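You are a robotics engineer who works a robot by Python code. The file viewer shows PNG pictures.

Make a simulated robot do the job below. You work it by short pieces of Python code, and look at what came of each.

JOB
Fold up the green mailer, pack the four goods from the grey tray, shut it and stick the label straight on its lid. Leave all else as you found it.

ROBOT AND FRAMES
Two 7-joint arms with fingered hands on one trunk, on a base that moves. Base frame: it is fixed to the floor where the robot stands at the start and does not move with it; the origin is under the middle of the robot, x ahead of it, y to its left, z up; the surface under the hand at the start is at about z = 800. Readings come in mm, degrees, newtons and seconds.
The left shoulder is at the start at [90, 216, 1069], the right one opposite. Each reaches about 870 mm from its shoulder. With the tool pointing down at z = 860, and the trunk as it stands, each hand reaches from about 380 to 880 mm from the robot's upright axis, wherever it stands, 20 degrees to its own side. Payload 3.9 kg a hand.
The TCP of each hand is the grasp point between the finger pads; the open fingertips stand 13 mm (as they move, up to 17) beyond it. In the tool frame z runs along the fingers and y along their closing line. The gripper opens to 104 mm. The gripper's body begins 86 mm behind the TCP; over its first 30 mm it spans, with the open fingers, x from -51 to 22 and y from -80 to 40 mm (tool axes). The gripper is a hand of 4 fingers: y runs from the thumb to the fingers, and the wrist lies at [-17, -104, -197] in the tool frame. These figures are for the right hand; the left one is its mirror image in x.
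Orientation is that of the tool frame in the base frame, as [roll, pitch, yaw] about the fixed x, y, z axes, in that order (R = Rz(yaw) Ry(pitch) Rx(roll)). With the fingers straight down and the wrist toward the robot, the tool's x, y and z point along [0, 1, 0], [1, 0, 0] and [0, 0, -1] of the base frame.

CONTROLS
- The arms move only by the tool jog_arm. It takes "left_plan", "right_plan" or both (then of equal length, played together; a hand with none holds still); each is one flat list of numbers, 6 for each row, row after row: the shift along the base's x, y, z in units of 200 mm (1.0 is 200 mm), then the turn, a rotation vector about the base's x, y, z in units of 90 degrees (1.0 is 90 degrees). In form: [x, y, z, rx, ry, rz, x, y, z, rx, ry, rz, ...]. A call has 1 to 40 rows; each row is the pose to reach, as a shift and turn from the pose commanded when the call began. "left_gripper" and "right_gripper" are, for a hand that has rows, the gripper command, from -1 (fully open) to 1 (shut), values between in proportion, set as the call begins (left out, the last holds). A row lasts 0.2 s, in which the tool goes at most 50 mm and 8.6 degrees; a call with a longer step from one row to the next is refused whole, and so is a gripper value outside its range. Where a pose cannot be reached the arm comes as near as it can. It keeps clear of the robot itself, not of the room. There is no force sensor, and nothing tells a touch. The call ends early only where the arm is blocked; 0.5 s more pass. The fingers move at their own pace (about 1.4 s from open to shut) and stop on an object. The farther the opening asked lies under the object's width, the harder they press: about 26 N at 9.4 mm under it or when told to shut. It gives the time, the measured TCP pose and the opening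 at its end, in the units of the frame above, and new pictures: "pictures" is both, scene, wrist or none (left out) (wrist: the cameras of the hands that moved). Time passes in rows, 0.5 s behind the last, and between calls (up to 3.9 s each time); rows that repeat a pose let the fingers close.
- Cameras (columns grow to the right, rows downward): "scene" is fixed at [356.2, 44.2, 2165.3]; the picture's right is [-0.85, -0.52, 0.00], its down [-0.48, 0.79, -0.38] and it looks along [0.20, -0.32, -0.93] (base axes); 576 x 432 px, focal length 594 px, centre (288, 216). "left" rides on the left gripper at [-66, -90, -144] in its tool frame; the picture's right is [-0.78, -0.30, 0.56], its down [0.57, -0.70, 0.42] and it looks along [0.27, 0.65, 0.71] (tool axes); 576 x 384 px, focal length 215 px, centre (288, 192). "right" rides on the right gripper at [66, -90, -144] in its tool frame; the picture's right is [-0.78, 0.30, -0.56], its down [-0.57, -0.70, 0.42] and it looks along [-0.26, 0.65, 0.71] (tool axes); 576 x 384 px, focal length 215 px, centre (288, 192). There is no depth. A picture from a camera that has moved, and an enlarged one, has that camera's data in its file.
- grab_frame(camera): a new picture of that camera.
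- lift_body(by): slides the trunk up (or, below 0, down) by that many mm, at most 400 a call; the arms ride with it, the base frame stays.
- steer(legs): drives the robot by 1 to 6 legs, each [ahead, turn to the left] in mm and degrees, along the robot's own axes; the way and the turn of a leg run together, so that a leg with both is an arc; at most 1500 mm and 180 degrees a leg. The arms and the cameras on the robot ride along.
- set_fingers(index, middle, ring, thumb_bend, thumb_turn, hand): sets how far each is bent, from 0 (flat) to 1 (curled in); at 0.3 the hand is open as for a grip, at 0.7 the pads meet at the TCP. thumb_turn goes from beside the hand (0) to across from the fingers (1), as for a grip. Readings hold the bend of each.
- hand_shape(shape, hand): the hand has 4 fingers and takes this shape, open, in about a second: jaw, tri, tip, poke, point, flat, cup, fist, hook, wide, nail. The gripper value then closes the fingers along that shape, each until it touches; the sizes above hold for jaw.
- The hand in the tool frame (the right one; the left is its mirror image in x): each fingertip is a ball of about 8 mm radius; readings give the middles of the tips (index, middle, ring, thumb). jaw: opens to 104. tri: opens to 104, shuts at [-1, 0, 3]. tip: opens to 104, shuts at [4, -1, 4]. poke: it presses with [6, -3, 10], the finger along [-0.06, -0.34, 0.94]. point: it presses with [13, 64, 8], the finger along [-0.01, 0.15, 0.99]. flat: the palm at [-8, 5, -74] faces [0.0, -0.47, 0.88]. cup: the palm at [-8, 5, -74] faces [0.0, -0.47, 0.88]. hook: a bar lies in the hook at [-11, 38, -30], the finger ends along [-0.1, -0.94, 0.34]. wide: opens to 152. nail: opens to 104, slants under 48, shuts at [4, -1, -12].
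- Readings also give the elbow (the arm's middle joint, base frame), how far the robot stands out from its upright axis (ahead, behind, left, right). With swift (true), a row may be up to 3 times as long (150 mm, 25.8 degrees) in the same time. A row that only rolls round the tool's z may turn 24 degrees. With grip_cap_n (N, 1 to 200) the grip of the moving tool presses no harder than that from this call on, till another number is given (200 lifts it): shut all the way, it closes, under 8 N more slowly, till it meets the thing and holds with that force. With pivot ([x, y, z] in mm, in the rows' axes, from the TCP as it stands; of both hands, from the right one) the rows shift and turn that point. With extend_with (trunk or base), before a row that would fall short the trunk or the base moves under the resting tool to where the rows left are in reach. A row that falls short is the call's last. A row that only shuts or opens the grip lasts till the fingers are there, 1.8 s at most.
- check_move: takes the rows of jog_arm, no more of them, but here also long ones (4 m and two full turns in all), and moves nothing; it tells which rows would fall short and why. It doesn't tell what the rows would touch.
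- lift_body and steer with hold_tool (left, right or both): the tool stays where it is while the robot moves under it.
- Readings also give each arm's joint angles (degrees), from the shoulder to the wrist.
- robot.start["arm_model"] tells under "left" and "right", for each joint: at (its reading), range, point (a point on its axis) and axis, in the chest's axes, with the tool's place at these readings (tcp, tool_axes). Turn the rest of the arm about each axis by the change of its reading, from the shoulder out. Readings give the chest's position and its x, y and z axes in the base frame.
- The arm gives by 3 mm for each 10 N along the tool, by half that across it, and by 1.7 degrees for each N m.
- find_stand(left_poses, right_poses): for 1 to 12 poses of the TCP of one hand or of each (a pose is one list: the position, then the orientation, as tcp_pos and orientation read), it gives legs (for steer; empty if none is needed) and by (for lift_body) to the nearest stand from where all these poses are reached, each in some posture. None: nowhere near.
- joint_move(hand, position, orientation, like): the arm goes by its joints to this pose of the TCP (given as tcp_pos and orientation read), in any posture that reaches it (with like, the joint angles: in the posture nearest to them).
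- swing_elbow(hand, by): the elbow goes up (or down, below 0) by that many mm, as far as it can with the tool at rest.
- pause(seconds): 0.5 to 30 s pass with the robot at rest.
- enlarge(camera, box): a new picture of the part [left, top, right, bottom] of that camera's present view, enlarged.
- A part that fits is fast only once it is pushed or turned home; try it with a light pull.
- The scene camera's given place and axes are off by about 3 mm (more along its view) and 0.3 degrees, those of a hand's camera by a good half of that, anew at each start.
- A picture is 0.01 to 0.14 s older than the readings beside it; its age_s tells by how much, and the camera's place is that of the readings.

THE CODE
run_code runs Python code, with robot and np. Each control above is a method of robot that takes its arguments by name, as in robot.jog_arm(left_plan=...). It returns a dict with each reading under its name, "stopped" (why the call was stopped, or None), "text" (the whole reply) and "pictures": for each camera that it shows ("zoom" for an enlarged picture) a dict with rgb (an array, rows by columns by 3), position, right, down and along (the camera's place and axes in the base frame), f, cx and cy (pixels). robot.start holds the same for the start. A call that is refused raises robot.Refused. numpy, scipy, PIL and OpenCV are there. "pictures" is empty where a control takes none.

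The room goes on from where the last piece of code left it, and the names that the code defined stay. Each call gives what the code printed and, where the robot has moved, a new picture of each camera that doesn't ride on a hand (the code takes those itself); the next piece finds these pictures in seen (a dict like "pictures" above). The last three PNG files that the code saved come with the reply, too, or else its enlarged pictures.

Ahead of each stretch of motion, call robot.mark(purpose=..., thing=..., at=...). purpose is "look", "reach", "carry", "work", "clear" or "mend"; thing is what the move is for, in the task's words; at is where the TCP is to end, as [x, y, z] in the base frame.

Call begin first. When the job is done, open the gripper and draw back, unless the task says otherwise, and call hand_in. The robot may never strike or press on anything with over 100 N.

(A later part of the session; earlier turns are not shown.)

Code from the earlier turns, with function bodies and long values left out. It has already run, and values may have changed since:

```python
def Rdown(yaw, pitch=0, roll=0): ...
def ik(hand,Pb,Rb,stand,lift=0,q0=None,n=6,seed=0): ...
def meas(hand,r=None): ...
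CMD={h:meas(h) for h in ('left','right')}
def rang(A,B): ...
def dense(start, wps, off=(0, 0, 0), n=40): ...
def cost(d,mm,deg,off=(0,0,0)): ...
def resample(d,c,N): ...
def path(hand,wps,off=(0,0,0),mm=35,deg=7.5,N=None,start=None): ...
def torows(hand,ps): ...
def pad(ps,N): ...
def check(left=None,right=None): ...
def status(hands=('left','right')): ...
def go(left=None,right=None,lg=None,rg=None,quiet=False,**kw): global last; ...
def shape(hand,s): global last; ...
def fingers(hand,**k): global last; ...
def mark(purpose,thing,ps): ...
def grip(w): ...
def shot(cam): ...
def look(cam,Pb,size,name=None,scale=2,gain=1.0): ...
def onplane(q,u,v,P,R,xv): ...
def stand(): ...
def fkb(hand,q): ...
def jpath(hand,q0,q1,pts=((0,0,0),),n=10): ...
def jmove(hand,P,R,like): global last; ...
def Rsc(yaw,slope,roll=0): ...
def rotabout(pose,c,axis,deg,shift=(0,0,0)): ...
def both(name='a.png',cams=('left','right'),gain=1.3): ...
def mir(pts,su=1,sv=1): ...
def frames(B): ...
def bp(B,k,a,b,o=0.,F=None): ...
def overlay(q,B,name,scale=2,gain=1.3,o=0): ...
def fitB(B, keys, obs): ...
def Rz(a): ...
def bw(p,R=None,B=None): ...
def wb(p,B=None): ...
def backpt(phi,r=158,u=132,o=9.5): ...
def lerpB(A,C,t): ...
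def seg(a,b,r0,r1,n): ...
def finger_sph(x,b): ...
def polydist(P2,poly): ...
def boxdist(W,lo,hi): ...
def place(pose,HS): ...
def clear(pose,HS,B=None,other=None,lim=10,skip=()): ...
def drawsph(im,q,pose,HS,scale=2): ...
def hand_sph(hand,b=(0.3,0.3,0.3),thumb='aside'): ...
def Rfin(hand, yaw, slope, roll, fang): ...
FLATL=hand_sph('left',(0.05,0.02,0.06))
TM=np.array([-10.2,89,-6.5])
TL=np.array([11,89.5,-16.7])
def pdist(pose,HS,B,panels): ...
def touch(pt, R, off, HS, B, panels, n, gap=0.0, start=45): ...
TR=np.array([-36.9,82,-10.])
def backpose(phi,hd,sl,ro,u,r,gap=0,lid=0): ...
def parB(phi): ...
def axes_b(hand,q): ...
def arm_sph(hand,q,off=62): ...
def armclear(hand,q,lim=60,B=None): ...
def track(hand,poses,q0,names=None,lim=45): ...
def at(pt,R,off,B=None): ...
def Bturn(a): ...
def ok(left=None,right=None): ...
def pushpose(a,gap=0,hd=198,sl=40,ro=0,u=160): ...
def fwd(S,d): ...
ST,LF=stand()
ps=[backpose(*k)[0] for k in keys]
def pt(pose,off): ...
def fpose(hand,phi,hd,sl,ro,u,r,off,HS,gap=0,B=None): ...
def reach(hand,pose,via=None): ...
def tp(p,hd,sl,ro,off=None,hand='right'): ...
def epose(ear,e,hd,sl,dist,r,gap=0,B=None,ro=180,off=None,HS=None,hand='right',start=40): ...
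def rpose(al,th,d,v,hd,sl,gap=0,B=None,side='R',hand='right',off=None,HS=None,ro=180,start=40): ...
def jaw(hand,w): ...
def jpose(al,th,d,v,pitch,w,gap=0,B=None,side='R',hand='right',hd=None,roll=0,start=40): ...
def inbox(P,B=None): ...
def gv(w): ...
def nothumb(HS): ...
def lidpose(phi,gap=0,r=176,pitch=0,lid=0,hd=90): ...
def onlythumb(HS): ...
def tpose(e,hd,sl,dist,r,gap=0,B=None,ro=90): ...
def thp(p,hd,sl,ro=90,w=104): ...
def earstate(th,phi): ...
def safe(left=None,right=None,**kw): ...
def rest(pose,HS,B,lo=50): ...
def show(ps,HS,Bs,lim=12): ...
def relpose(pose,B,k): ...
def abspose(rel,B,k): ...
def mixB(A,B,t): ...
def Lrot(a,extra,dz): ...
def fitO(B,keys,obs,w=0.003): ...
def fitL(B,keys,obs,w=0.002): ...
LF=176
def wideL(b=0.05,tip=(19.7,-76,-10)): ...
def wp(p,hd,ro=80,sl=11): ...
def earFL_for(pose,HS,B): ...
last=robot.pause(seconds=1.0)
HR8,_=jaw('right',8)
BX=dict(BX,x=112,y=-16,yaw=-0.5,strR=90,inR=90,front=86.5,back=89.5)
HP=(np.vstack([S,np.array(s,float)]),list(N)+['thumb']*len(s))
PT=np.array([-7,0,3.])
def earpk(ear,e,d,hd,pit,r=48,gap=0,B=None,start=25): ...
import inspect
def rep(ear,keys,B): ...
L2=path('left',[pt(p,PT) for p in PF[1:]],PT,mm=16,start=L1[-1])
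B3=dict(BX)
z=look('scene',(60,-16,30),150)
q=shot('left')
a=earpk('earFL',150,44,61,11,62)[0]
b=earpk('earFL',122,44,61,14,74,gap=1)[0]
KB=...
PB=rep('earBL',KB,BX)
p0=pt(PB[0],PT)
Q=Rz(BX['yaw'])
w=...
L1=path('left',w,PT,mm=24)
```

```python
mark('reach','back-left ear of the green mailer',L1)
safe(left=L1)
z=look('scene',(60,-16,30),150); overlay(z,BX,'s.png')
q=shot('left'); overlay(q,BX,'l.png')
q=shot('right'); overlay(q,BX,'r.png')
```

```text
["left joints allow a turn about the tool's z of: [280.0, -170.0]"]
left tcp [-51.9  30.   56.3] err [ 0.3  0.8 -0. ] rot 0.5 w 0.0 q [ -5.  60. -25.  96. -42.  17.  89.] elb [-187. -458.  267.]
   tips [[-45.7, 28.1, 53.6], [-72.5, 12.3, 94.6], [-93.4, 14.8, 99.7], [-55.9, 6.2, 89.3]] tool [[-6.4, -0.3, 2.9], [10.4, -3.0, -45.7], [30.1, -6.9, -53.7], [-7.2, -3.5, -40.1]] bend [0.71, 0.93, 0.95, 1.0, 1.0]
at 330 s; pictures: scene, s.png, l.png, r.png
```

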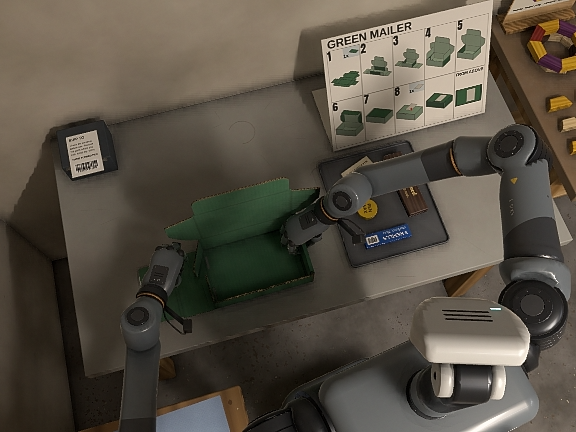

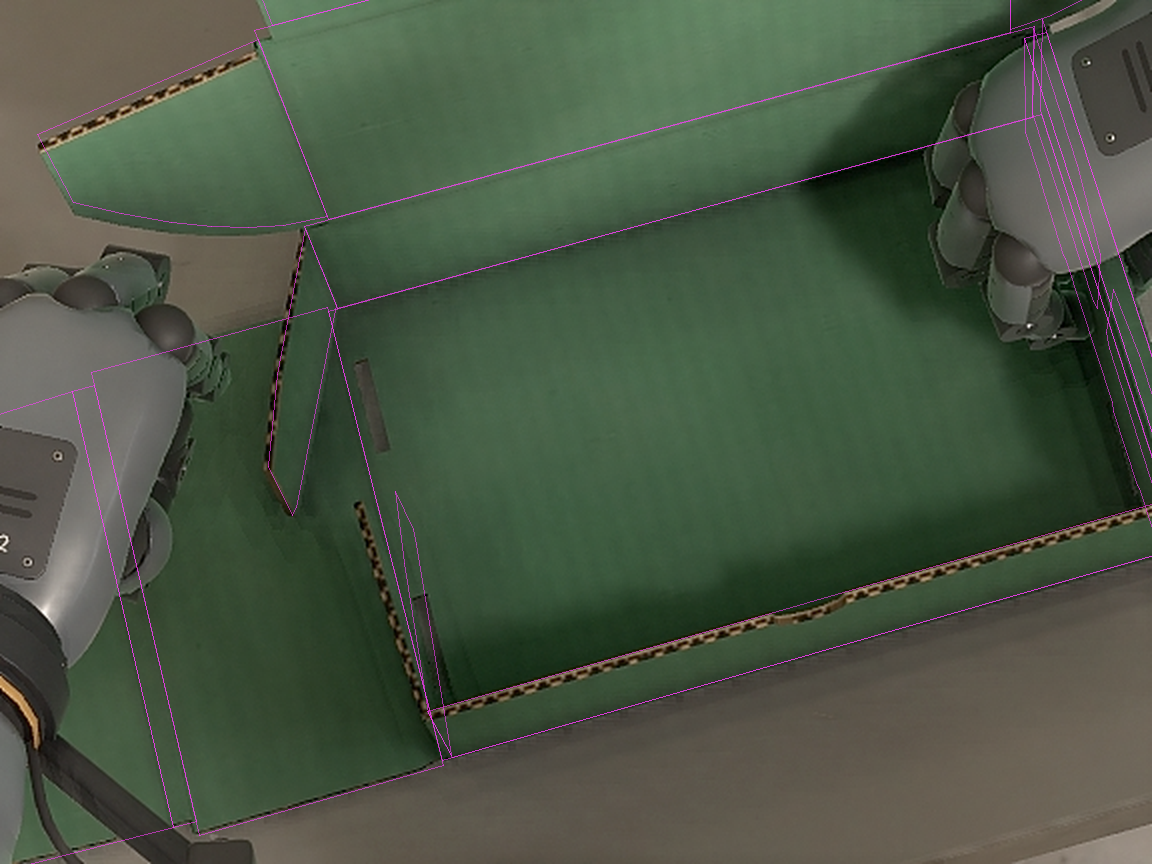

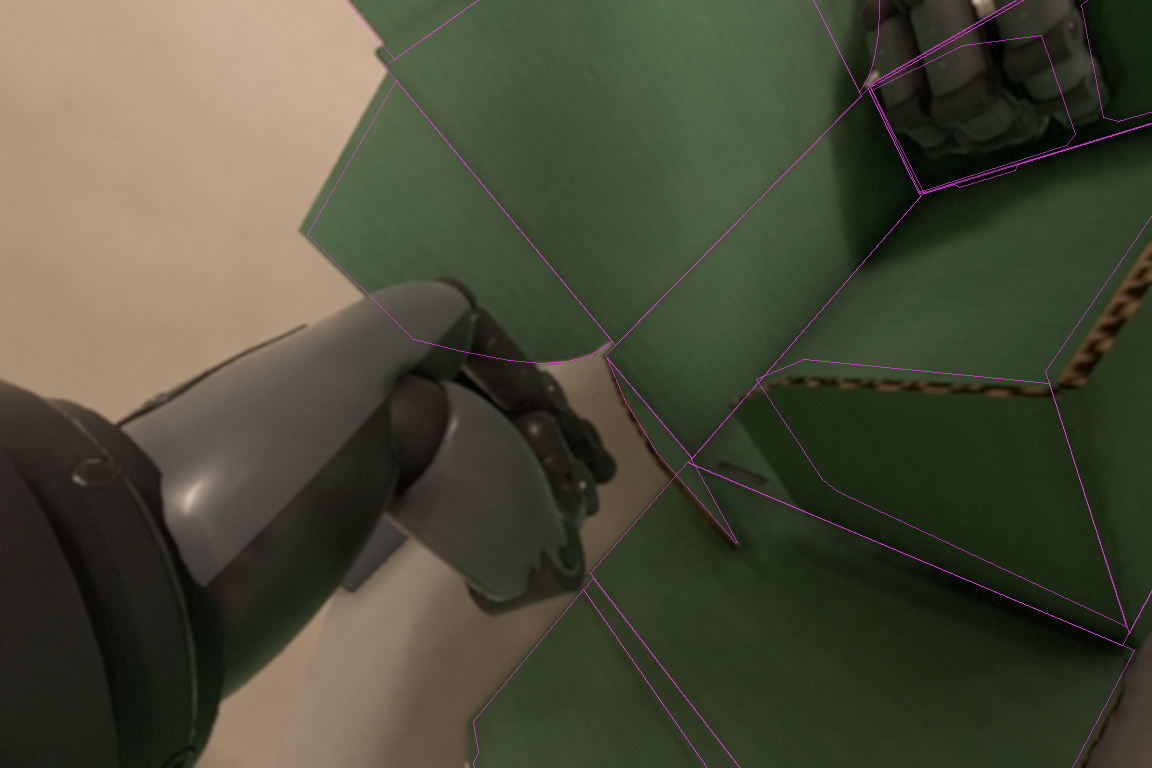

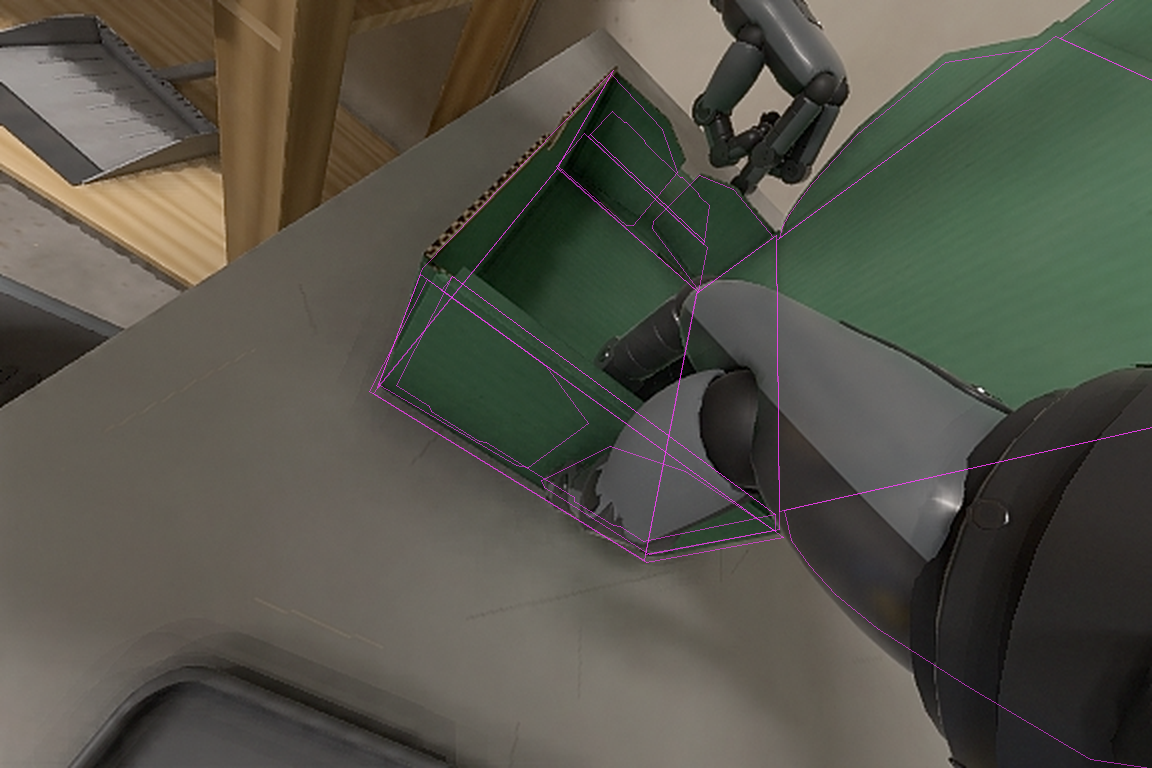

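```python
BX['earFL']=87
w=[pt(p,PT) for p in PB[1:]]
w[-1]=(w[-1][0]+[0,3,0],w[-1][1])
L2=path('left',w,PT,mm=16)
mark('work','back-left ear of the green mailer',L2)
safe(left=L2)
B3=dict(BX); B3['earBL']=176
z=look('scene',(60,-16,30),150); overlay(z,B3,'s.png')
q=shot('left'); overlay(q,B3,'l.png')
q=shot('right'); overlay(q,B3,'r.png')
```

```text
["left joints allow a turn about the tool's z of: [320.0, -150.0]"]
left tcp [34.5 49.  58.8] err [ 1.3 -0.1 -0.3] rot 0.2 w 0.0 q [  9.  61. -52. 109. -42. -32. 101.] elb [-191. -410.  269.]
   tips [[41.0, 49.7, 56.2], [21.8, 23.3, 96.0], [1.5, 17.5, 100.7], [39.6, 24.2, 90.9]] tool [[-6.4, -0.3, 2.9], [10.4, -3.0, -45.7], [30.1, -6.9, -53.7], [-7.2, -3.5, -40.1]] bend [0.71, 0.93, 0.95, 1.0, 1.0]
at 333 s; pictures: scene, s.png, l.png, r.png
```

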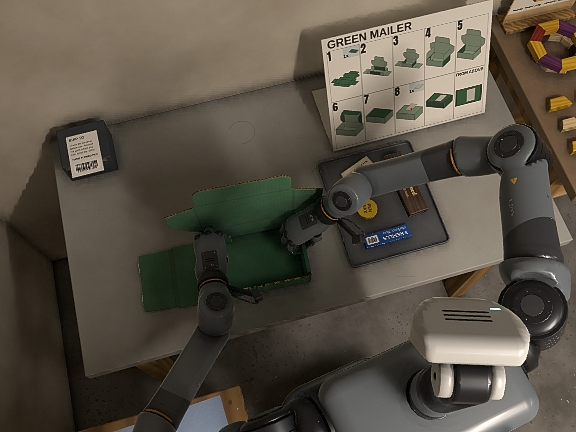

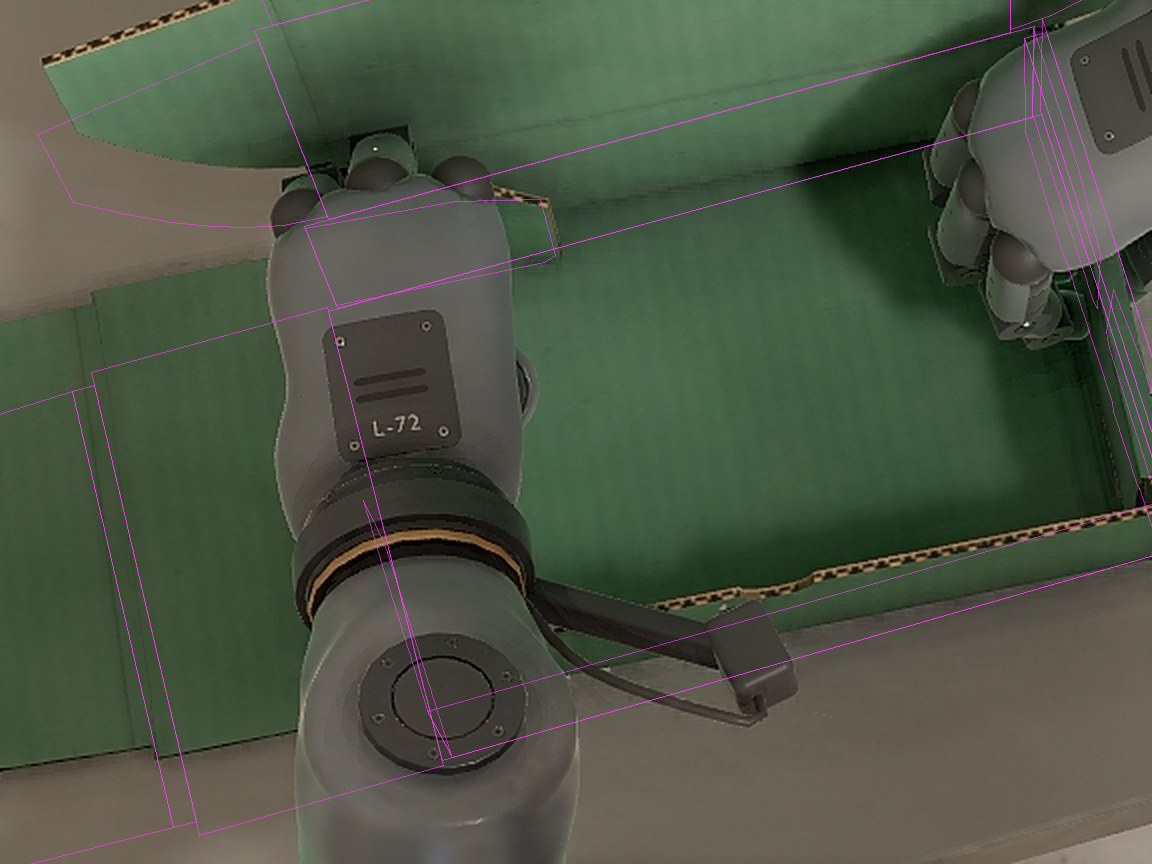

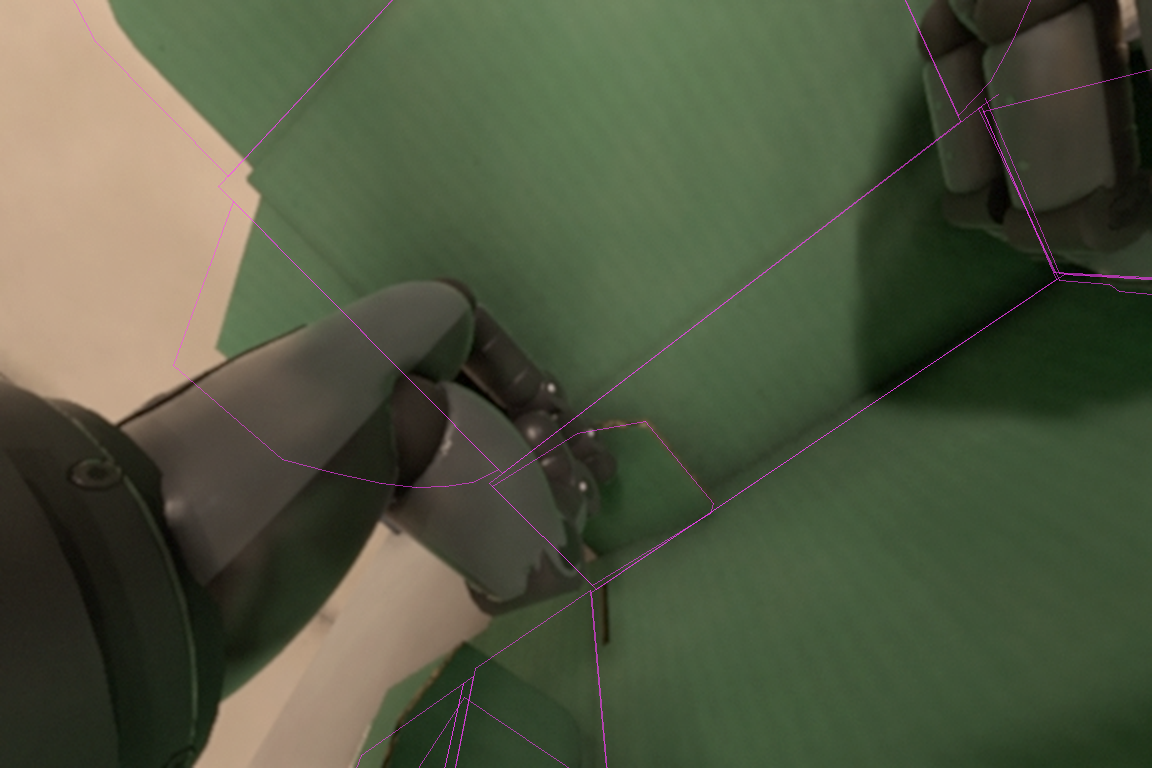

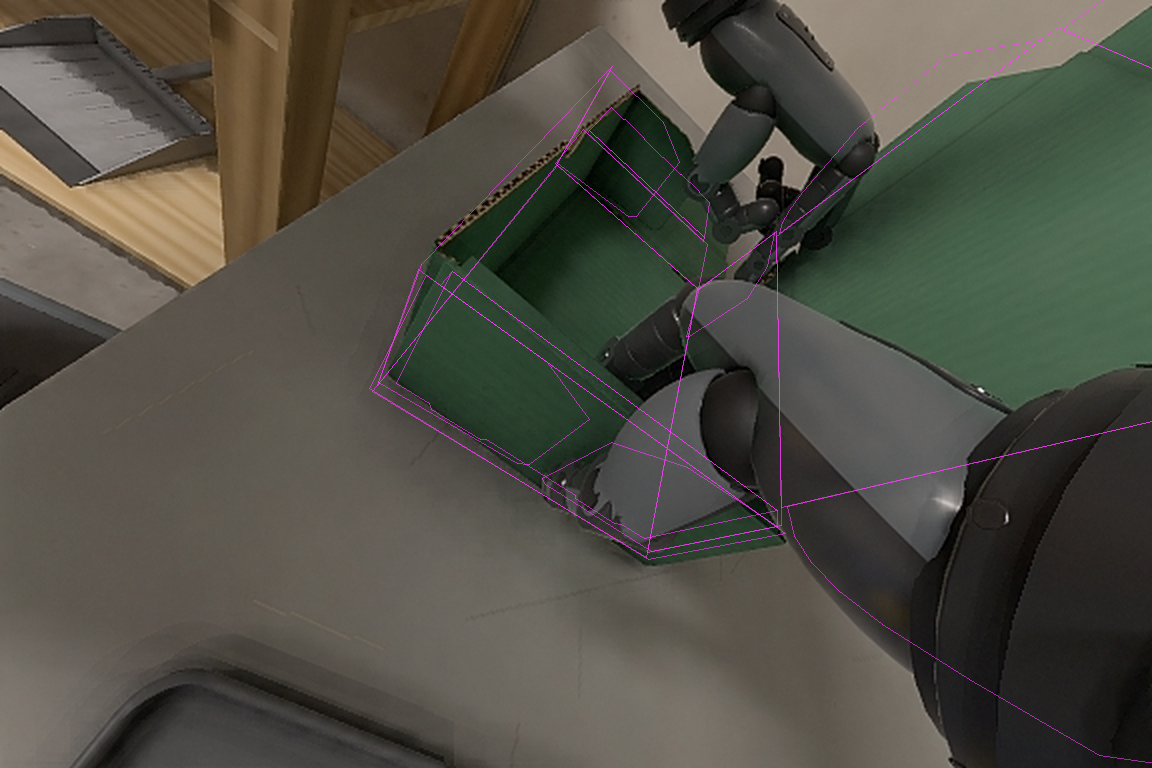

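```python
obs=[(z,'outL',-193.5,-76.5,158,760),(z,'outL',-193.5,76.5,92,291),(z,'earBL',-160,145,546,200),(z,'earBL',-185,132,560,258),(z,'dustL',-173,267,44,63),(z,'dustL',-173,214,77,133),(z,'front',0,-146,780,592)]
B3=fitB(B3,['x','y','yaw','earBL','back','front'],obs)
overlay(z,B3,'s.png'); status(('right',))
```

```text
{'x': 112.8, 'y': -19.0, 'yaw': -6.8, 'earBL': 159.9, 'back': 90.4, 'front': 91.8} res mm [ 1.2  7.1 20.3  5.3  6.1  6.7  1.2]
right tcp [225.6 -10.   28.5] err [-1.3 -0.2 -0.6] rot 0.6 w 8.5 q [  79.   50. -111.   94.  -49.   19.  121.] elb [595. -81. 423.]
   tips [[212.7, -18.0, 26.0], [213.5, 1.5, 25.9], [214.3, 20.5, 31.1], [232.6, -10.4, 26.8]] tool [[8.0, 12.9, 2.4], [-11.5, 12.2, 2.5], [-30.5, 11.4, -2.8], [0.4, -7.0, 1.8]] bend [0.67, 0.68, 0.69, 0.69, 1.0]
at 333 s; pictures: s.png
```

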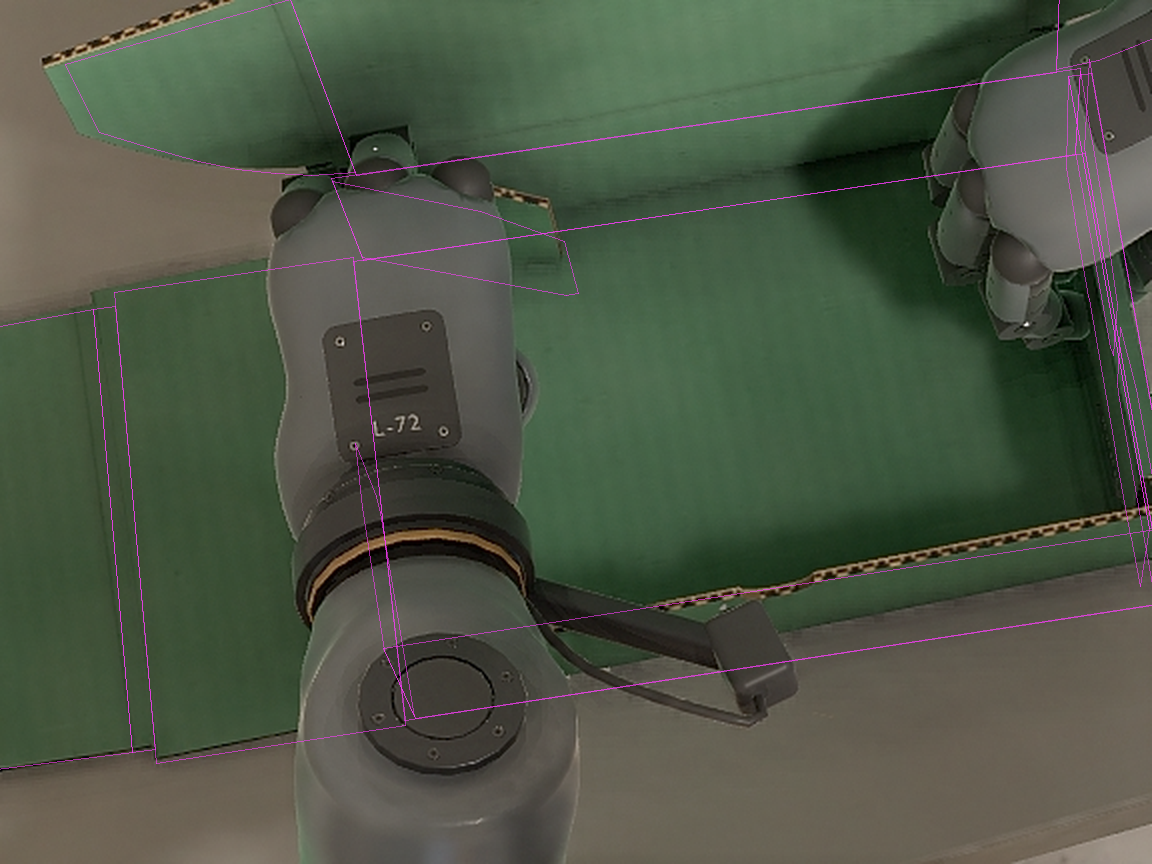

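```python
obs=[(z,'outL',-193.5,-76.5,158,760),(z,'outL',-193.5,76.5,92,291),(z,'earBL',-185,132,548,201),(z,'earBL',-185,82,561,256),(z,'dustL',-173,267,44,63),(z,'dustL',-173,214,77,133),(z,'front',0,-146,780,592)]
B3=dict(BX); B3['earBL']=165
B3=fitB(B3,['x','y','yaw','earBL','back','front'],obs)
overlay(z,B3,'s.png');
```

```text
{'x': 111.0, 'y': -8.5, 'yaw': -4.1, 'earBL': 164.8, 'back': 90.7, 'front': 83.6} res mm [0.4 0.7 0.4 0.3 0.5 0.6 0.4]
at 333 s; pictures: s.png
```

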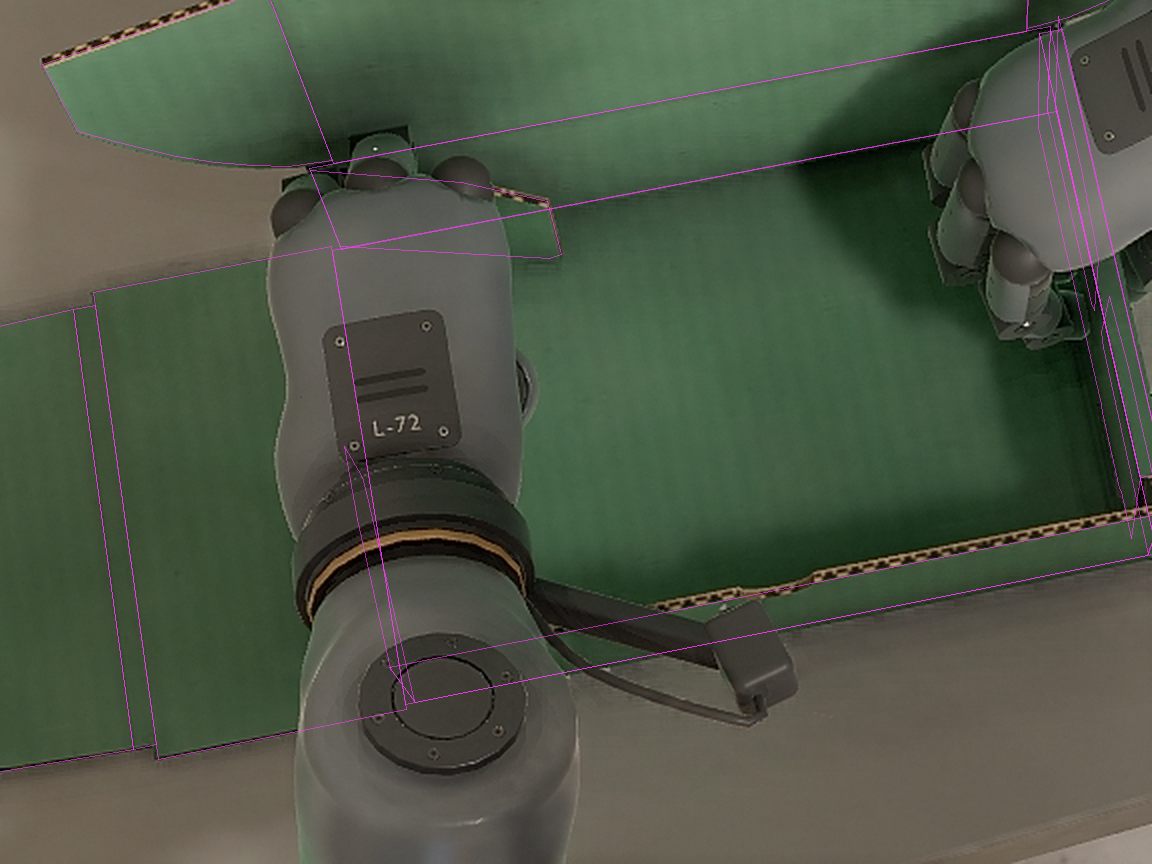

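```python
BX.update(x=111,y=-8.5,yaw=-4.1)
c=CMD['left']; r0=CMD['right']
Lp=[(c[0]+[0,0,0],c[1]),(c[0]+[1,5,0],c[1]),(c[0]+[2,10,0],c[1])]
Rp=[(r0[0]+[0,0,-2],r0[1]),(r0[0]+[0,0,-4],r0[1]),(r0[0]+[0,0,-4],r0[1])]
mark('work','back-left ear of the green mailer',Lp)
safe(left=Lp,right=Rp)
B3['earBL']=175
z=look('scene',(60,-16,30),150); overlay(z,B3,'s.png');
```

```text
["left joints allow a turn about the tool's z of: [330.0, -150.0]", "right joints allow a turn about the tool's z of: [30.0, -360.0]"]
left tcp [35.6 58.3 58.6] err [ 0.3 -0.8 -0.5] rot 0.1 w 0.0 q [ 10.  60. -52. 108. -41. -32. 100.] elb [-186. -403.  267.]
   tips [[42.1, 59.0, 56.0], [22.1, 31.3, 95.4], [2.6, 27.0, 100.6], [40.6, 33.6, 90.8]] tool [[-6.4, -0.3, 2.9], [11.1, -4.4, -46.1], [30.1, -6.9, -53.7], [-7.2, -3.5, -40.1]] bend [0.71, 0.93, 0.95, 1.0, 1.0]
right tcp [225.5 -10.1  28.1] err [-1.3 -0.2  3. ] rot 0.3 w 8.5 q [  79.   50. -111.   94.  -49.   19.  120.] elb [596. -82. 420.]
   tips [[212.6, -18.0, 25.7], [213.4, 1.5, 25.5], [214.3, 20.5, 30.8], [232.5, -10.5, 26.3]] tool [[8.0, 12.9, 2.4], [-11.5, 12.2, 2.5], [-30.5, 11.4, -2.8], [0.4, -7.0, 1.8]] bend [0.68, 0.68, 0.69, 0.69, 1.0]
at 334 s; pictures: scene, s.png
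```

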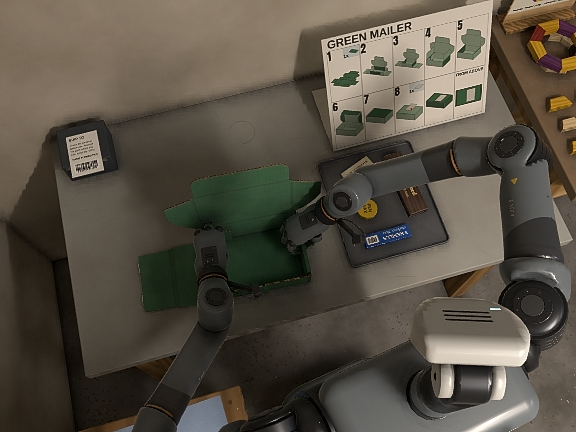

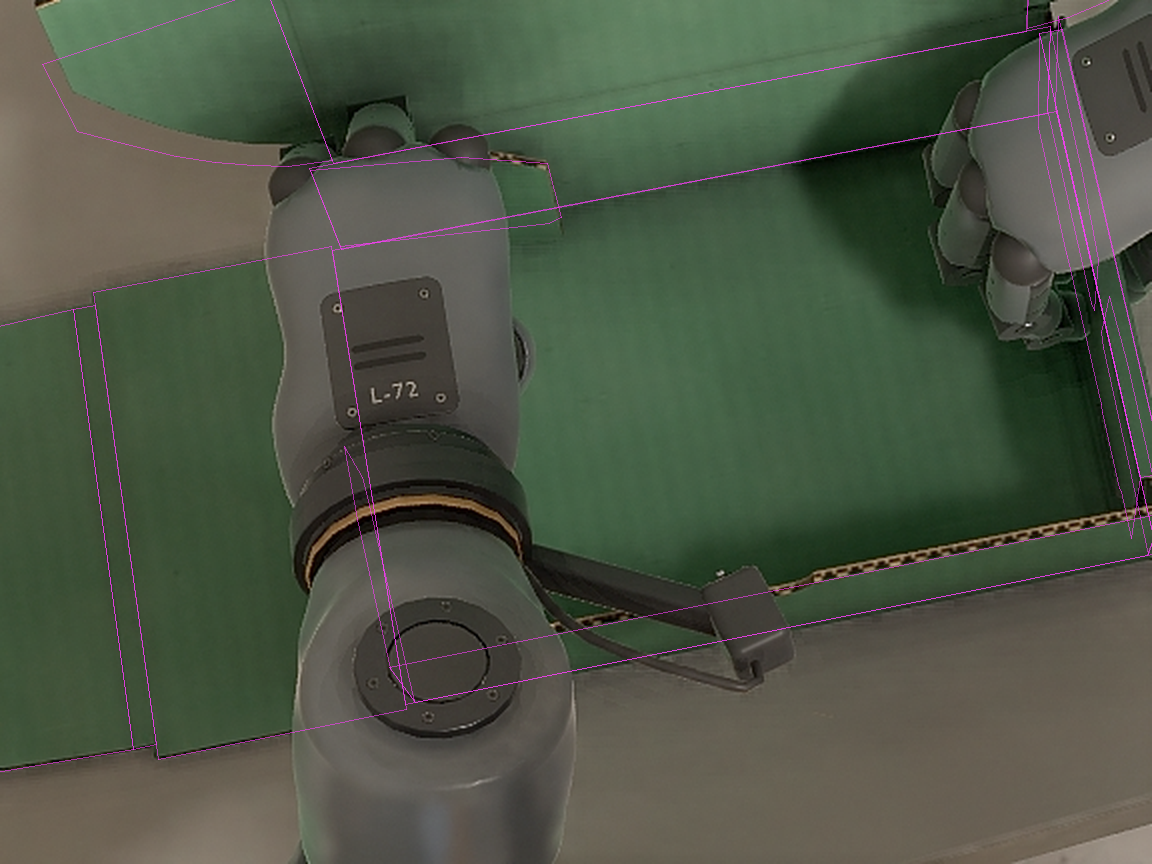

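```python
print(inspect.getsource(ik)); print(robot.start['arm_model']['left'].keys() if isinstance(robot.start['arm_model']['left'],dict) else type(robot.start['arm_model']['left']))
am=robot.start['arm_model']['left']
for j in am['joints']: print(j['range'])
print(TM,TL,TR, ST, LF)
BX.update(earBL=87,back=88,front=84)
KR=[(22,5,41,-38,44,24),(40,10,42,-34,32,26),(58,16,43,-30,22,29),(75,20,44,-28,14,33)]
TML=np.array(TM)*[-1,1,1]
ps=[at((-248,-47,15),Rfin('left',49,24,180,39),TML)]
for k in KR:
    p,dd,Bk=rpose(*k,side='L',hand='left',off=TML,HS=FLATL); ps.append(p); print(k,dd,clear(p,FLATL,Bk,lim=8))
KJ=[(47,16,44,45),(60,16,44,47),(76,18,44,50),(88,24,45,52),(89.5,36,45,48),(89.5,52,44,44),(89.5,70,42,36),(89.5,90,41,26),(89.5,106,41,18),(89.5,122,42,9)]
for k in KJ:
    p,dd,Bk=jpose(k[0],k[1],k[2],18,k[3],48,side='L',hand='left'); ps.append(p); print(k,dd,inbox(p[0]).round(),clear(p,jaw('left',48)[0],Bk,lim=8))
q=track('left',ps,last['left_joint angles'])
```

```text
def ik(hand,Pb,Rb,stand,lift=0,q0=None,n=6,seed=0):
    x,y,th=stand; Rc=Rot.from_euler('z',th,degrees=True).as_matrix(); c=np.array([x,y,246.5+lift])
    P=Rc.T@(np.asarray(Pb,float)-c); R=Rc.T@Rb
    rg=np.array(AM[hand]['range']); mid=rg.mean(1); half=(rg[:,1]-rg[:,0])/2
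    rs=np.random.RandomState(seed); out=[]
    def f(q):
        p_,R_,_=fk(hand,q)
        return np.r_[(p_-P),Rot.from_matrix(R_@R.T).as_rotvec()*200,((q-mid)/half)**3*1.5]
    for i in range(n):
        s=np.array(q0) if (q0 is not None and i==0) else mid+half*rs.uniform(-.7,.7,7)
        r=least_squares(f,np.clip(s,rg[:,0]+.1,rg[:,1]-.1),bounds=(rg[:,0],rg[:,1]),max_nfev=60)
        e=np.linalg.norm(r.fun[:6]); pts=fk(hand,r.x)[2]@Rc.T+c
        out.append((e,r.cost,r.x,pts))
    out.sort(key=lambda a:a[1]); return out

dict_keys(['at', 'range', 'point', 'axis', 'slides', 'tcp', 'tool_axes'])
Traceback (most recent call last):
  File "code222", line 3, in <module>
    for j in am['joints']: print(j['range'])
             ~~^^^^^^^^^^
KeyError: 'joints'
at 334 s; pictures: none, as the robot has not moved
```

```python
print(am['range'])
print(TM,TL,TR, ST, LF)
BX.update(earBL=87,back=88,front=84)
KR=[(22,5,41,-38,44,24),(40,10,42,-34,32,26),(58,16,43,-30,22,29),(75,20,44,-28,14,33)]
TML=np.array(TM)*[-1,1,1]
ps=[at((-248,-47,15),Rfin('left',49,24,180,39),TML)]
for k in KR:
    p,dd,Bk=rpose(*k,side='L',hand='left',off=TML,HS=FLATL); ps.append(p); print(k,dd,clear(p,FLATL,Bk,lim=8))
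KJ=[(47,16,44,45),(60,16,44,47),(76,18,44,50),(88,24,45,52),(89.5,36,45,48),(89.5,52,44,44),(89.5,70,42,36),(89.5,90,41,26),(89.5,106,41,18),(89.5,122,42,9)]
for k in KJ:
    p,dd,Bk=jpose(k[0],k[1],k[2],18,k[3],48,side='L',hand='left'); ps.append(p); print(k,dd,inbox(p[0]).round(),clear(p,jaw('left',48)[0],Bk,lim=8))
q=track('left',ps,last['left_joint angles'])
```

```text
[[-66.0, 170.0], [-23.0, 147.0], [-147.0, 147.0], [2.0, 144.0], [-164.0, 164.0], [-115.0, 115.0], [-172.0, 172.0]]
[-10.2  89.   -6.5] [ 11.   89.5 -16.7] [-36.9  82.  -10. ] (np.float64(284.51703068514547), np.float64(-468.5744395536243), np.float64(97.80759434424957)) 176
(22, 5, 41, -38, 44, 24) (np.float64(0.0240801417805514), 'middle/inL', array([-257.,  -45.])) {'index/inL': 0, 'indextip/inL': 1, 'middle/inL': 0, 'middletip/inL': 1}
(40, 10, 42, -34, 32, 26) (np.float64(0.027685772566016453), 'middletip/inL', array([-250.,  -30.])) {'index/inL': 4, 'indextip/inL': 1, 'middle/inL': 3, 'middletip/inL': 0}
(58, 16, 43, -30, 22, 29) (np.float64(0.03272264087098975), 'middletip/inL', array([-255.,  -27.])) {'indextip/inL': 3, 'middle/inL': 6, 'middletip/inL': 0}
(75, 20, 44, -28, 14, 33) (np.float64(0.038279963272074724), 'middletip/inL', array([-259.,  -25.])) {'indextip/inL': 5, 'middle/inL': 7, 'middletip/inL': 0}
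(47, 16, 44, 45) (np.float64(0.033566049545120435), 'middle/inL', array([-260.,   18.])) [-236.    7.   74.] {'middle/inL': 0, 'ring/inL': 4}
(60, 16, 44, 47) (np.float64(0.04035977549422398), 'middle/inL', array([-261.,   18.])) [-208.    7.   92.] {'index/inL': 7, 'indextip/inL': 5, 'middle/inL': 0, 'middletip/inL': 5, 'ring/inL': 4, 'ringtip/inL': 6}
(76, 18, 44, 50) (np.float64(0.04903007912912649), 'middletip/inL', array([-245.,   18.])) [-166.    7.  105.] {'index/inL': 5, 'indextip/inL': 0, 'middle/inL': 1, 'middletip/inL': 0, 'ring/inL': 4, 'ringtip/inL': 2}
(88, 24, 45, 52) (np.float64(0.04925655185111388), 'indextip/inL', array([-246.,   -5.])) [-134.    7.  107.] {'index/inL': 6, 'indextip/inL': 0, 'middle/inL': 4, 'middletip/inL': 0, 'ring/inL': 7, 'ringtip/inL': 2}
(89.5, 36, 45, 48) (np.float64(0.04924999354050996), 'indextip/inL', array([-245.,   -5.])) [-122.    7.  105.] {'index/inL': 7, 'indextip/inL': 0, 'middle/inL': 5, 'middletip/inL': 0, 'ring/inL': 8, 'ringtip/inL': 2}
(89.5, 52, 44, 44) (np.float64(0.049205342709356614), 'indextip/inL', array([-244.,   -5.])) [-112.    7.   99.] {'thumbtip/outL': 6, 'thumbtip/strL': 6, 'index/inL': 7, 'indextip/inL': 0, 'middle/inL': 6, 'middletip/inL': 0, 'ringtip/inL': 3}
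(89.5, 70, 42, 36) (np.float64(0.049138441387921006), 'indextip/inL', array([-242.,   -5.])) [-106.    7.   91.] {'thumbtip/earBL': 6, 'thumbtip/outL': 3, 'thumbtip/strL': 5, 'index/inL': 7, 'indextip/inL': 0, 'middle/inL': 7, 'middletip/inL': 0, 'ringtip/inL': 3}
(89.5, 90, 41, 26) (np.float64(0.04904667213905789), 'indextip/inL', array([-241.,   -5.])) [-103.    7.   82.] {'thumbtip/earBL': 3, 'thumbtip/outL': 3, 'thumbtip/strL': 7, 'index/inL': 7, 'indextip/inL': 0, 'middle/inL': 8, 'middletip/inL': 1, 'ringtip/inL': 3}
(89.5, 106, 41, 18) (np.float64(0.04895720227812461), 'indextip/inL', array([-241.,   -5.])) [-102.    7.   74.] {'thumbtip/earBL': 4, 'thumbtip/outL': 4, 'index/inL': 7, 'indextip/inL': 0, 'middletip/inL': 1, 'ringtip/inL': 2}
(89.5, 122, 42, 9) (np.float64(0.04886867663489447), 'indextip/inL', array([-242.,   -5.])) [-104.    7.   66.] {'thumbtip/earBL': 7, 'thumbtip/outL': 7, 'index/inL': 7, 'indextip/inL': 0, 'middletip/inL': 1, 'ringtip/inL': 2}
0 0.0 [ -2.  75. -48.  73.   1.  53.  44.] elb [-219. -453.  326.] wr [-327. -216.   97.] {'fore/table2': -23}
1 0.0 [  7.  77. -57.  71.   2.  57.  44.] elb [-224. -429.  337.] wr [-336. -190.  111.] {'fore/table2': -1}
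2 0.0 [ 16.  80. -60.  68.  -9.  66.  51.] elb [-229. -404.  356.] wr [-345. -140.  163.] {}
3 0.0 [ 26.  83. -64.  72. -16.  70.  56.] elb [-232. -385.  379.] wr [-322.  -96.  212.] {}
4 0.0 [ 33.  84. -67.  77. -24.  71.  61.] elb [-232. -370.  395.] wr [-281.  -61.  248.] {}
5 20.5 [  58.   44. -147.   20.   48.  115.   36.] elb [-133. -225.  311.] wr [-324.   26.  156.] {}
6 7.0 [  59.   45. -136.   24.   38.  115.   38.] elb [-132. -221.  318.] wr [-306.   38.  156.] {}
7 0.0 [ 50.  50. -91.  33.   4. 108.  48.] elb [-147. -242.  309.] wr [-270.   43.  151.] {}
8 0.0 [ 47.  53. -83.  43.  -1. 102.  50.] elb [-158. -256.  308.] wr [-239.   40.  146.] {}
9 0.0 [ 46.  56. -80.  50.  -5.  96.  51.] elb [-169. -265.  317.] wr [-224.   39.  159.] {}
10 0.0 [ 46.  58. -79.  55.  -9.  90.  53.] elb [-175. -270.  323.] wr [-210.   38.  168.] {}
11 0.0 [ 46.  61. -77.  62. -16.  83.  56.] elb [-184. -277.  335.] wr [-193.   37.  189.] {}
12 0.0 [ 47.  64. -75.  68. -25.  75.  61.] elb [-192. -282.  347.] wr [-169.   35.  213.] {}
13 0.0 [ 47.  65. -74.  72. -34.  70.  67.] elb [-195. -284.  354.] wr [-149.   34.  228.] {}
14 0.0 [ 49.  66. -73.  75. -44.  66.  74.] elb [-197. -283.  362.] wr [-124.   32.  244.] {}
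at 334 s; pictures: none, as the robot has not moved
```

```python
def tiltB(B,phi):
    C=dict(B); s=np.radians(phi); dx=118.7*(1-np.cos(s))+1.5*np.sin(s)
    C['roll']=phi; C['x']=B['x']+dx*np.cos(np.radians(B['yaw'])); C['y']=B['y']+dx*np.sin(np.radians(B['yaw'])); C['z']=118.7*np.sin(s)+1.5*np.cos(s); return C
JL48,OL48=jaw('left',48)
def lkey(phi,al,th,d,v,hd,pit,gap=0,B=None,w=48,pr=True):
    p,dd,Bk=jpose(al,th,d,v,pit,w,gap,B=tiltB(B or BX,phi),side='L',hand='left',hd=hd)
    if pr: print((phi,al,th,d,v,hd,pit),dd[1:],inbox(pt(p,jaw('left',w)[1])[0]).round(),{k:v for k,v in clear(p,jaw('left',w)[0],Bk,lim=12).items() if not k.endswith('inL') or k.startswith('thumb')})
    return p,Bk
K=[(15,0,0,62,8,26,52,6),(11,10,3,58,8,24,50),(5,27,9,52,10,20,47),(0,47,16,47,12,14,45),(0,60,16,45,14,10,47),(0,76,18,44,18,4,50),(0,88,24,45,18,0,52)]
ps=[lkey(*k)[0] for k in K]
q=track('left',ps,[10,77,-57,71,2,57,44])
# right hand tilt
rc=CMD['right']; E=bw((118.7,0,0)); ax=Rz(BX['yaw'])@np.array([0,1.,0])
for a,phi in [(10,0),(15,1),(20,5),(25,10),(30,15)]:
    p=rotabout(meas('right'),E,ax,a); print(a,p[0].round(),clear(p,HR8,tiltB(BX,phi),lim=8))
q=track('right',[rotabout(rc,E,ax,a) for a in (0,10,20,30,35)],last['right_joint angles'])
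```

```text
(15, 0, 0, 62, 8, 26, 52) ('middle/inL', array([-286.,    1.])) [-261.    8.   57.] {'thumb/table': 4, 'thumbtip/table': -1}
(11, 10, 3, 58, 8, 24, 50) ('middle/inL', array([-276.,    5.])) [-257.    8.   70.] {}
(5, 27, 9, 52, 10, 20, 47) ('middle/inL', array([-275.,    8.])) [-244.   10.   80.] {}
(0, 47, 16, 47, 12, 14, 45) ('middle/inL', array([-274.,   10.])) [-212.   12.   96.] {}
(0, 60, 16, 45, 14, 10, 47) ('middle/inL', array([-262.,   14.])) [-183.   14.  114.] {}
(0, 76, 18, 44, 18, 4, 50) ('indextip/inL', array([-245.,   -5.])) [-144.   18.  127.] {}
(0, 88, 24, 45, 18, 0, 52) ('indextip/inL', array([-246.,   -5.])) [-111.   18.  130.] {}
0 9.5 [  46.   45. -147.   20.   72.  110.   38.] elb [-142. -268.  271.] wr [-368.  -76.   81.] {'fore/table': 9}
1 3.9 [  48.   46. -147.   20.   69.  111.   39.] elb [-144. -263.  279.] wr [-370.  -63.   98.] {'fore/table': 26}
2 0.4 [  48.   49. -126.   20.   45.  108.   41.] elb [-149. -261.  288.] wr [-364.  -42.  117.] {'fore/table': 41}
3 0.0 [ 43.  56. -87.  33.   6. 101.  47.] elb [-170. -276.  306.] wr [-335.  -17.  141.] {}
4 0.0 [ 43.  57. -82.  39.   1. 100.  49.] elb [-174. -277.  312.] wr [-310.   -0.  151.] {}
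5 0.0 [ 46.  55. -83.  41.   0. 102.  50.] elb [-165. -263.  311.] wr [-273.   26.  151.] {}
6 0.0 [ 47.  53. -83.  43.  -1. 102.  50.] elb [-158. -256.  308.] wr [-239.   40.  146.] {}
10 [230. -10.  28.] {'index/earFR': -2, 'indextip/earFR': -3, 'index/earBR': 4, 'indextip/earBR': 4, 'middle/earBR': 4, 'middletip/earBR': -1, 'ring/earBR': 4, 'ringtip/earBR': 0, 'thumbtip/earBR': 6, 'index/outR': 1, 'indextip/outR': 0, 'middle/outR': 7, 'middletip/outR': 2, 'ring/outR': 7, 'ringtip/outR': 3, 'thumbtip/outR': 3, 'index/strR': -3, 'middle/strR': 8, 'ring/strR': 4, 'index/inR': -6, 'indextip/inR': -7, 'middle/inR': 0, 'middletip/inR': -5, 'ring/inR': 0, 'ringtip/inR': -4}
15 [233. -11.  28.] {'index/earFR': -5, 'indextip/earFR': -5, 'index/earBR': 2, 'indextip/earBR': 3, 'middle/earBR': 1, 'middletip/earBR': -3, 'ring/earBR': 1, 'ringtip/earBR': -3, 'thumbtip/earBR': 8, 'index/outR': -2, 'indextip/outR': -2, 'middle/outR': 4, 'middletip/outR': 0, 'ring/outR': 4, 'ringtip/outR': 0, 'thumbtip/outR': 5, 'index/strR': -8, 'middle/strR': 2, 'ring/strR': -1, 'index/inR': -9, 'indextip/inR': -9, 'middle/inR': -3, 'middletip/inR': -7, 'ring/inR': -3, 'ringtip/inR': -7}
20 [235. -11.  28.] {'index/earFR': -5, 'indextip/earFR': -5, 'index/earBR': 2, 'indextip/earBR': 3, 'middle/earBR': 1, 'middletip/earBR': -4, 'ring/earBR': 0, 'ringtip/earBR': -3, 'index/outR': -3, 'indextip/outR': -2, 'middle/outR': 4, 'middletip/outR': -1, 'ring/outR': 3, 'ringtip/outR': 0, 'thumbtip/outR': 5, 'index/strR': -8, 'middle/strR': 1, 'ring/strR': -2, 'index/inR': -10, 'indextip/inR': -9, 'middle/inR': -3, 'middletip/inR': -8, 'ring/inR': -4, 'ringtip/inR': -7}
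25 [238. -11.  27.] {'index/earFR': -5, 'indextip/earFR': -5, 'index/earBR': 2, 'indextip/earBR': 3, 'middle/earBR': 1, 'middletip/earBR': -4, 'ring/earBR': 0, 'ringtip/earBR': -3, 'index/outR': -3, 'indextip/outR': -2, 'middle/outR': 4, 'middletip/outR': -1, 'ring/outR': 3, 'ringtip/outR': 0, 'thumbtip/outR': 5, 'index/strR': -8, 'middle/strR': 1, 'ring/strR': -2, 'index/inR': -10, 'indextip/inR': -9, 'middle/inR': -3, 'middletip/inR': -8, 'ring/inR': -4, 'ringtip/inR': -7}
30 [240. -11.  27.] {'index/earFR': -5, 'indextip/earFR': -5, 'index/earBR': 2, 'indextip/earBR': 3, 'middle/earBR': 1, 'middletip/earBR': -4, 'ring/earBR': 0, 'ringtip/earBR': -3, 'index/outR': -3, 'indextip/outR': -2, 'middle/outR': 4, 'middletip/outR': -1, 'ring/outR': 3, 'ringtip/outR': 0, 'thumbtip/outR': 5, 'index/strR': -8, 'middle/strR': 1, 'ring/strR': -2, 'index/inR': -10, 'indextip/inR': -9, 'middle/inR': -3, 'middletip/inR': -8, 'ring/inR': -4, 'ringtip/inR': -7}
0 0.0 [ 66.  51. -94.  92. -71.  28. 133.] elb [620. -98. 374.] wr [331.   6. 222.] {}
1 0.0 [ 55.  55. -87.  94. -58.  24. 112.] elb [ 652. -128.  342.] wr [368.   3. 201.] {}
2 0.0 [ 39.  55. -74.  94. -48.  26.  92.] elb [ 673. -170.  295.] wr [401.   1. 174.] {'fore/goods': 44}
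3 0.0 [ 26.  51. -62.  91. -40.  32.  75.] elb [ 676. -212.  253.] wr [429.  -1. 142.] {'fore/table': 44, 'fore/tray': 30, 'fore/goods': 8}
4 0.0 [ 21.  49. -58.  89. -36.  35.  68.] elb [ 673. -229.  237.] wr [440.  -2. 124.] {'fore/table': 26, 'fore/tray': 12, 'fore/goods': -10}
at 334 s; pictures: none, as the robot has not moved
```

```python
for K in ([(13,0,0,64,-15,40,48,6),(10,10,3,60,-12,36,48),(5,27,9,54,-2,28,46),(0,47,16,48,8,18,45)],
          [(13,0,0,64,-5,34,44,6),(10,10,3,60,-3,32,44),(5,27,9,54,2,26,44),(0,47,16,48,8,18,45)]):
    ps=[lkey(*k)[0] for k in K]
    q=track('left',ps,[10,77,-57,71,2,57,44])
print(last['chest_position'] if 'chest_position' in last else [k for k in last])
```

```text
(13, 0, 0, 64, -15, 40, 48) ('middle/inL', array([-283.,  -24.])) [-266.  -15.   38.] {'thumb/table': -10, 'thumbtip/table': -8}
(10, 10, 3, 60, -12, 36, 48) ('index/inL', array([-278.,  -45.])) [-261.  -12.   60.] {'thumb/table': 11, 'thumbtip/table': 5}
(5, 27, 9, 54, -2, 28, 46) ('middle/inL', array([-277.,   -5.])) [-246.   -2.   81.] {}
(0, 47, 16, 48, 8, 18, 45) ('middle/inL', array([-275.,    6.])) [-212.    8.   97.] {}
0 0.0 [ 19.  61. -61.  47.   8.  81.  43.] elb [-193. -371.  278.] wr [-353. -141.   71.] {'fore/table': -7, 'fore/table2': 8}
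1 0.0 [ 21.  63. -63.  48.   7.  84.  45.] elb [-197. -363.  289.] wr [-358. -124.   93.] {'fore/table': 9, 'fore/table2': 29}
2 0.0 [ 29.  63. -69.  45.   4.  88.  47.] elb [-197. -336.  302.] wr [-355.  -85.  122.] {'fore/table': 37}
3 0.0 [ 37.  61. -76.  43.   1.  94.  49.] elb [-188. -305.  311.] wr [-333.  -37.  142.] {}
(13, 0, 0, 64, -5, 34, 44) ('middle/inL', array([-282.,  -11.])) [-266.   -5.   38.] {'thumb/table': -7, 'thumbtip/table': -8}
(10, 10, 3, 60, -3, 32, 44) ('middle/inL', array([-284.,   -9.])) [-262.   -3.   59.] {'thumbtip/table': 7}
(5, 27, 9, 54, 2, 26, 44) ('middle/inL', array([-276.,   -1.])) [-246.    2.   80.] {}
(0, 47, 16, 48, 8, 18, 45) ('middle/inL', array([-275.,    6.])) [-212.    8.   97.] {}
0 0.0 [ 28.  60. -73.  39.   9.  87.  44.] elb [-186. -335.  283.] wr [-363. -108.   87.] {'fore/table': 9, 'fore/table2': 40}
1 0.0 [ 28.  62. -70.  43.   5.  86.  46.] elb [-194. -339.  295.] wr [-363.  -99.  108.] {'fore/table': 27}
2 0.0 [ 32.  63. -73.  43.   3.  90.  48.] elb [-194. -324.  305.] wr [-357.  -72.  130.] {}
3 0.0 [ 37.  61. -76.  43.   1.  94.  49.] elb [-188. -305.  311.] wr [-333.  -37.  142.] {}
['stopped', 'text', 'clock', 'left_tcp_pos', 'left_orientation', 'left_grip_width', 'left_shape', 'left_bend', 'left_fingertips', 'left_joint angles', 'left_elbow', 'right_tcp_pos', 'right_orientation', 'right_grip_width', 'right_shape', 'right_bend', 'right_fingertips', 'right_joint angles', 'right_elbow', "left joints allow a turn about the tool's z of", "right joints allow a turn about the tool's z of", 'trunk travel left (down, up)', 'robot x, y, heading', 'stands out', 'chest position', 'chest axes', 'pictures']
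at 334 s; pictures: none, as the robot has not moved
```

```python
def fkey(phi,al,th,d,v,hd,sl,gap=0,B=None,pr=True):
    p,dd,Bk=rpose(al,th,d,v,hd,sl,gap,B=tiltB(B or BX,phi),side='L',hand='left',off=TML,HS=FLATL)
    if pr: print((phi,al,th,d,v,hd,sl),dd[1:],inbox(pt(p,TML)[0]).round(),{k:v for k,v in clear(p,FLATL,Bk,lim=12).items() if not k.endswith('inL') or k.startswith('thumb')})
    return p,Bk
K=[(8,0,0,56,-15,32,30,5),(6,7,2,54,-14,30,30),(2,24,6,50,-10,26,30),(0,42,10,46,-5,20,30),(0,60,16,44,2,14,31),(0,76,20,44,8,8,33)]
ps=[fkey(*k)[0] for k in K]
ps+=[lkey(0,80,20,44,18,2,50)[0],lkey(0,88,24,45,18,0,52)[0]]
q=track('left',ps,[10,77,-57,71,2,57,44])
print(last['left_shape'],last['right_shape'])
```

```text
(8, 0, 0, 56, -15, 32, 30) ('index/inL', array([-283.,  -56.])) [-258.  -15.   15.] {}
(6, 7, 2, 54, -14, 30, 30) ('middle/inL', array([-278.,  -23.])) [-257.  -14.   30.] {}
(2, 24, 6, 50, -10, 26, 30) ('middletip/inL', array([-253.,   -6.])) [-247.  -10.   52.] {}
(0, 42, 10, 46, -5, 20, 30) ('middletip/inL', array([-253.,   -2.])) [-226.   -5.   79.] {}
(0, 60, 16, 44, 2, 14, 31) ('middletip/inL', array([-256.,    5.])) [-188.    2.  112.] {}
(0, 76, 20, 44, 8, 8, 33) ('middletip/inL', array([-259.,   10.])) [-148.    8.  128.] {}
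(0, 80, 20, 44, 18, 2, 50) ('indextip/inL', array([-245.,   -5.])) [-133.   18.  128.] {}
(0, 88, 24, 45, 18, 0, 52) ('indextip/inL', array([-246.,   -5.])) [-111.   18.  130.] {}
0 0.0 [ 26.  67. -68.  46. -11.  73.  49.] elb [-207. -357.  311.] wr [-370. -116.  123.] {}
1 0.0 [ 27.  68. -69.  46. -12.  75.  50.] elb [-209. -353.  319.] wr [-373. -107.  138.] {}
2 0.0 [ 31.  70. -71.  47. -14.  77.  51.] elb [-211. -344.  331.] wr [-369.  -87.  160.] {}
3 0.0 [ 36.  71. -74.  50. -16.  80.  52.] elb [-212. -332.  345.] wr [-355.  -59.  187.] {}
4 0.0 [ 41.  74. -74.  57. -21.  80.  56.] elb [-216. -326.  367.] wr [-321.  -29.  224.] {}
5 0.0 [ 46.  74. -76.  62. -25.  79.  59.] elb [-214. -314.  378.] wr [-278.    0.  249.] {}
6 0.0 [ 47.  54. -83.  42.  -1. 102.  50.] elb [-163. -259.  312.] wr [-261.   34.  153.] {}
7 0.0 [ 47.  53. -83.  43.  -1. 102.  50.] elb [-158. -256.  308.] wr [-239.   40.  146.] {}
poke jaw
at 334 s; pictures: none, as the robot has not moved
```

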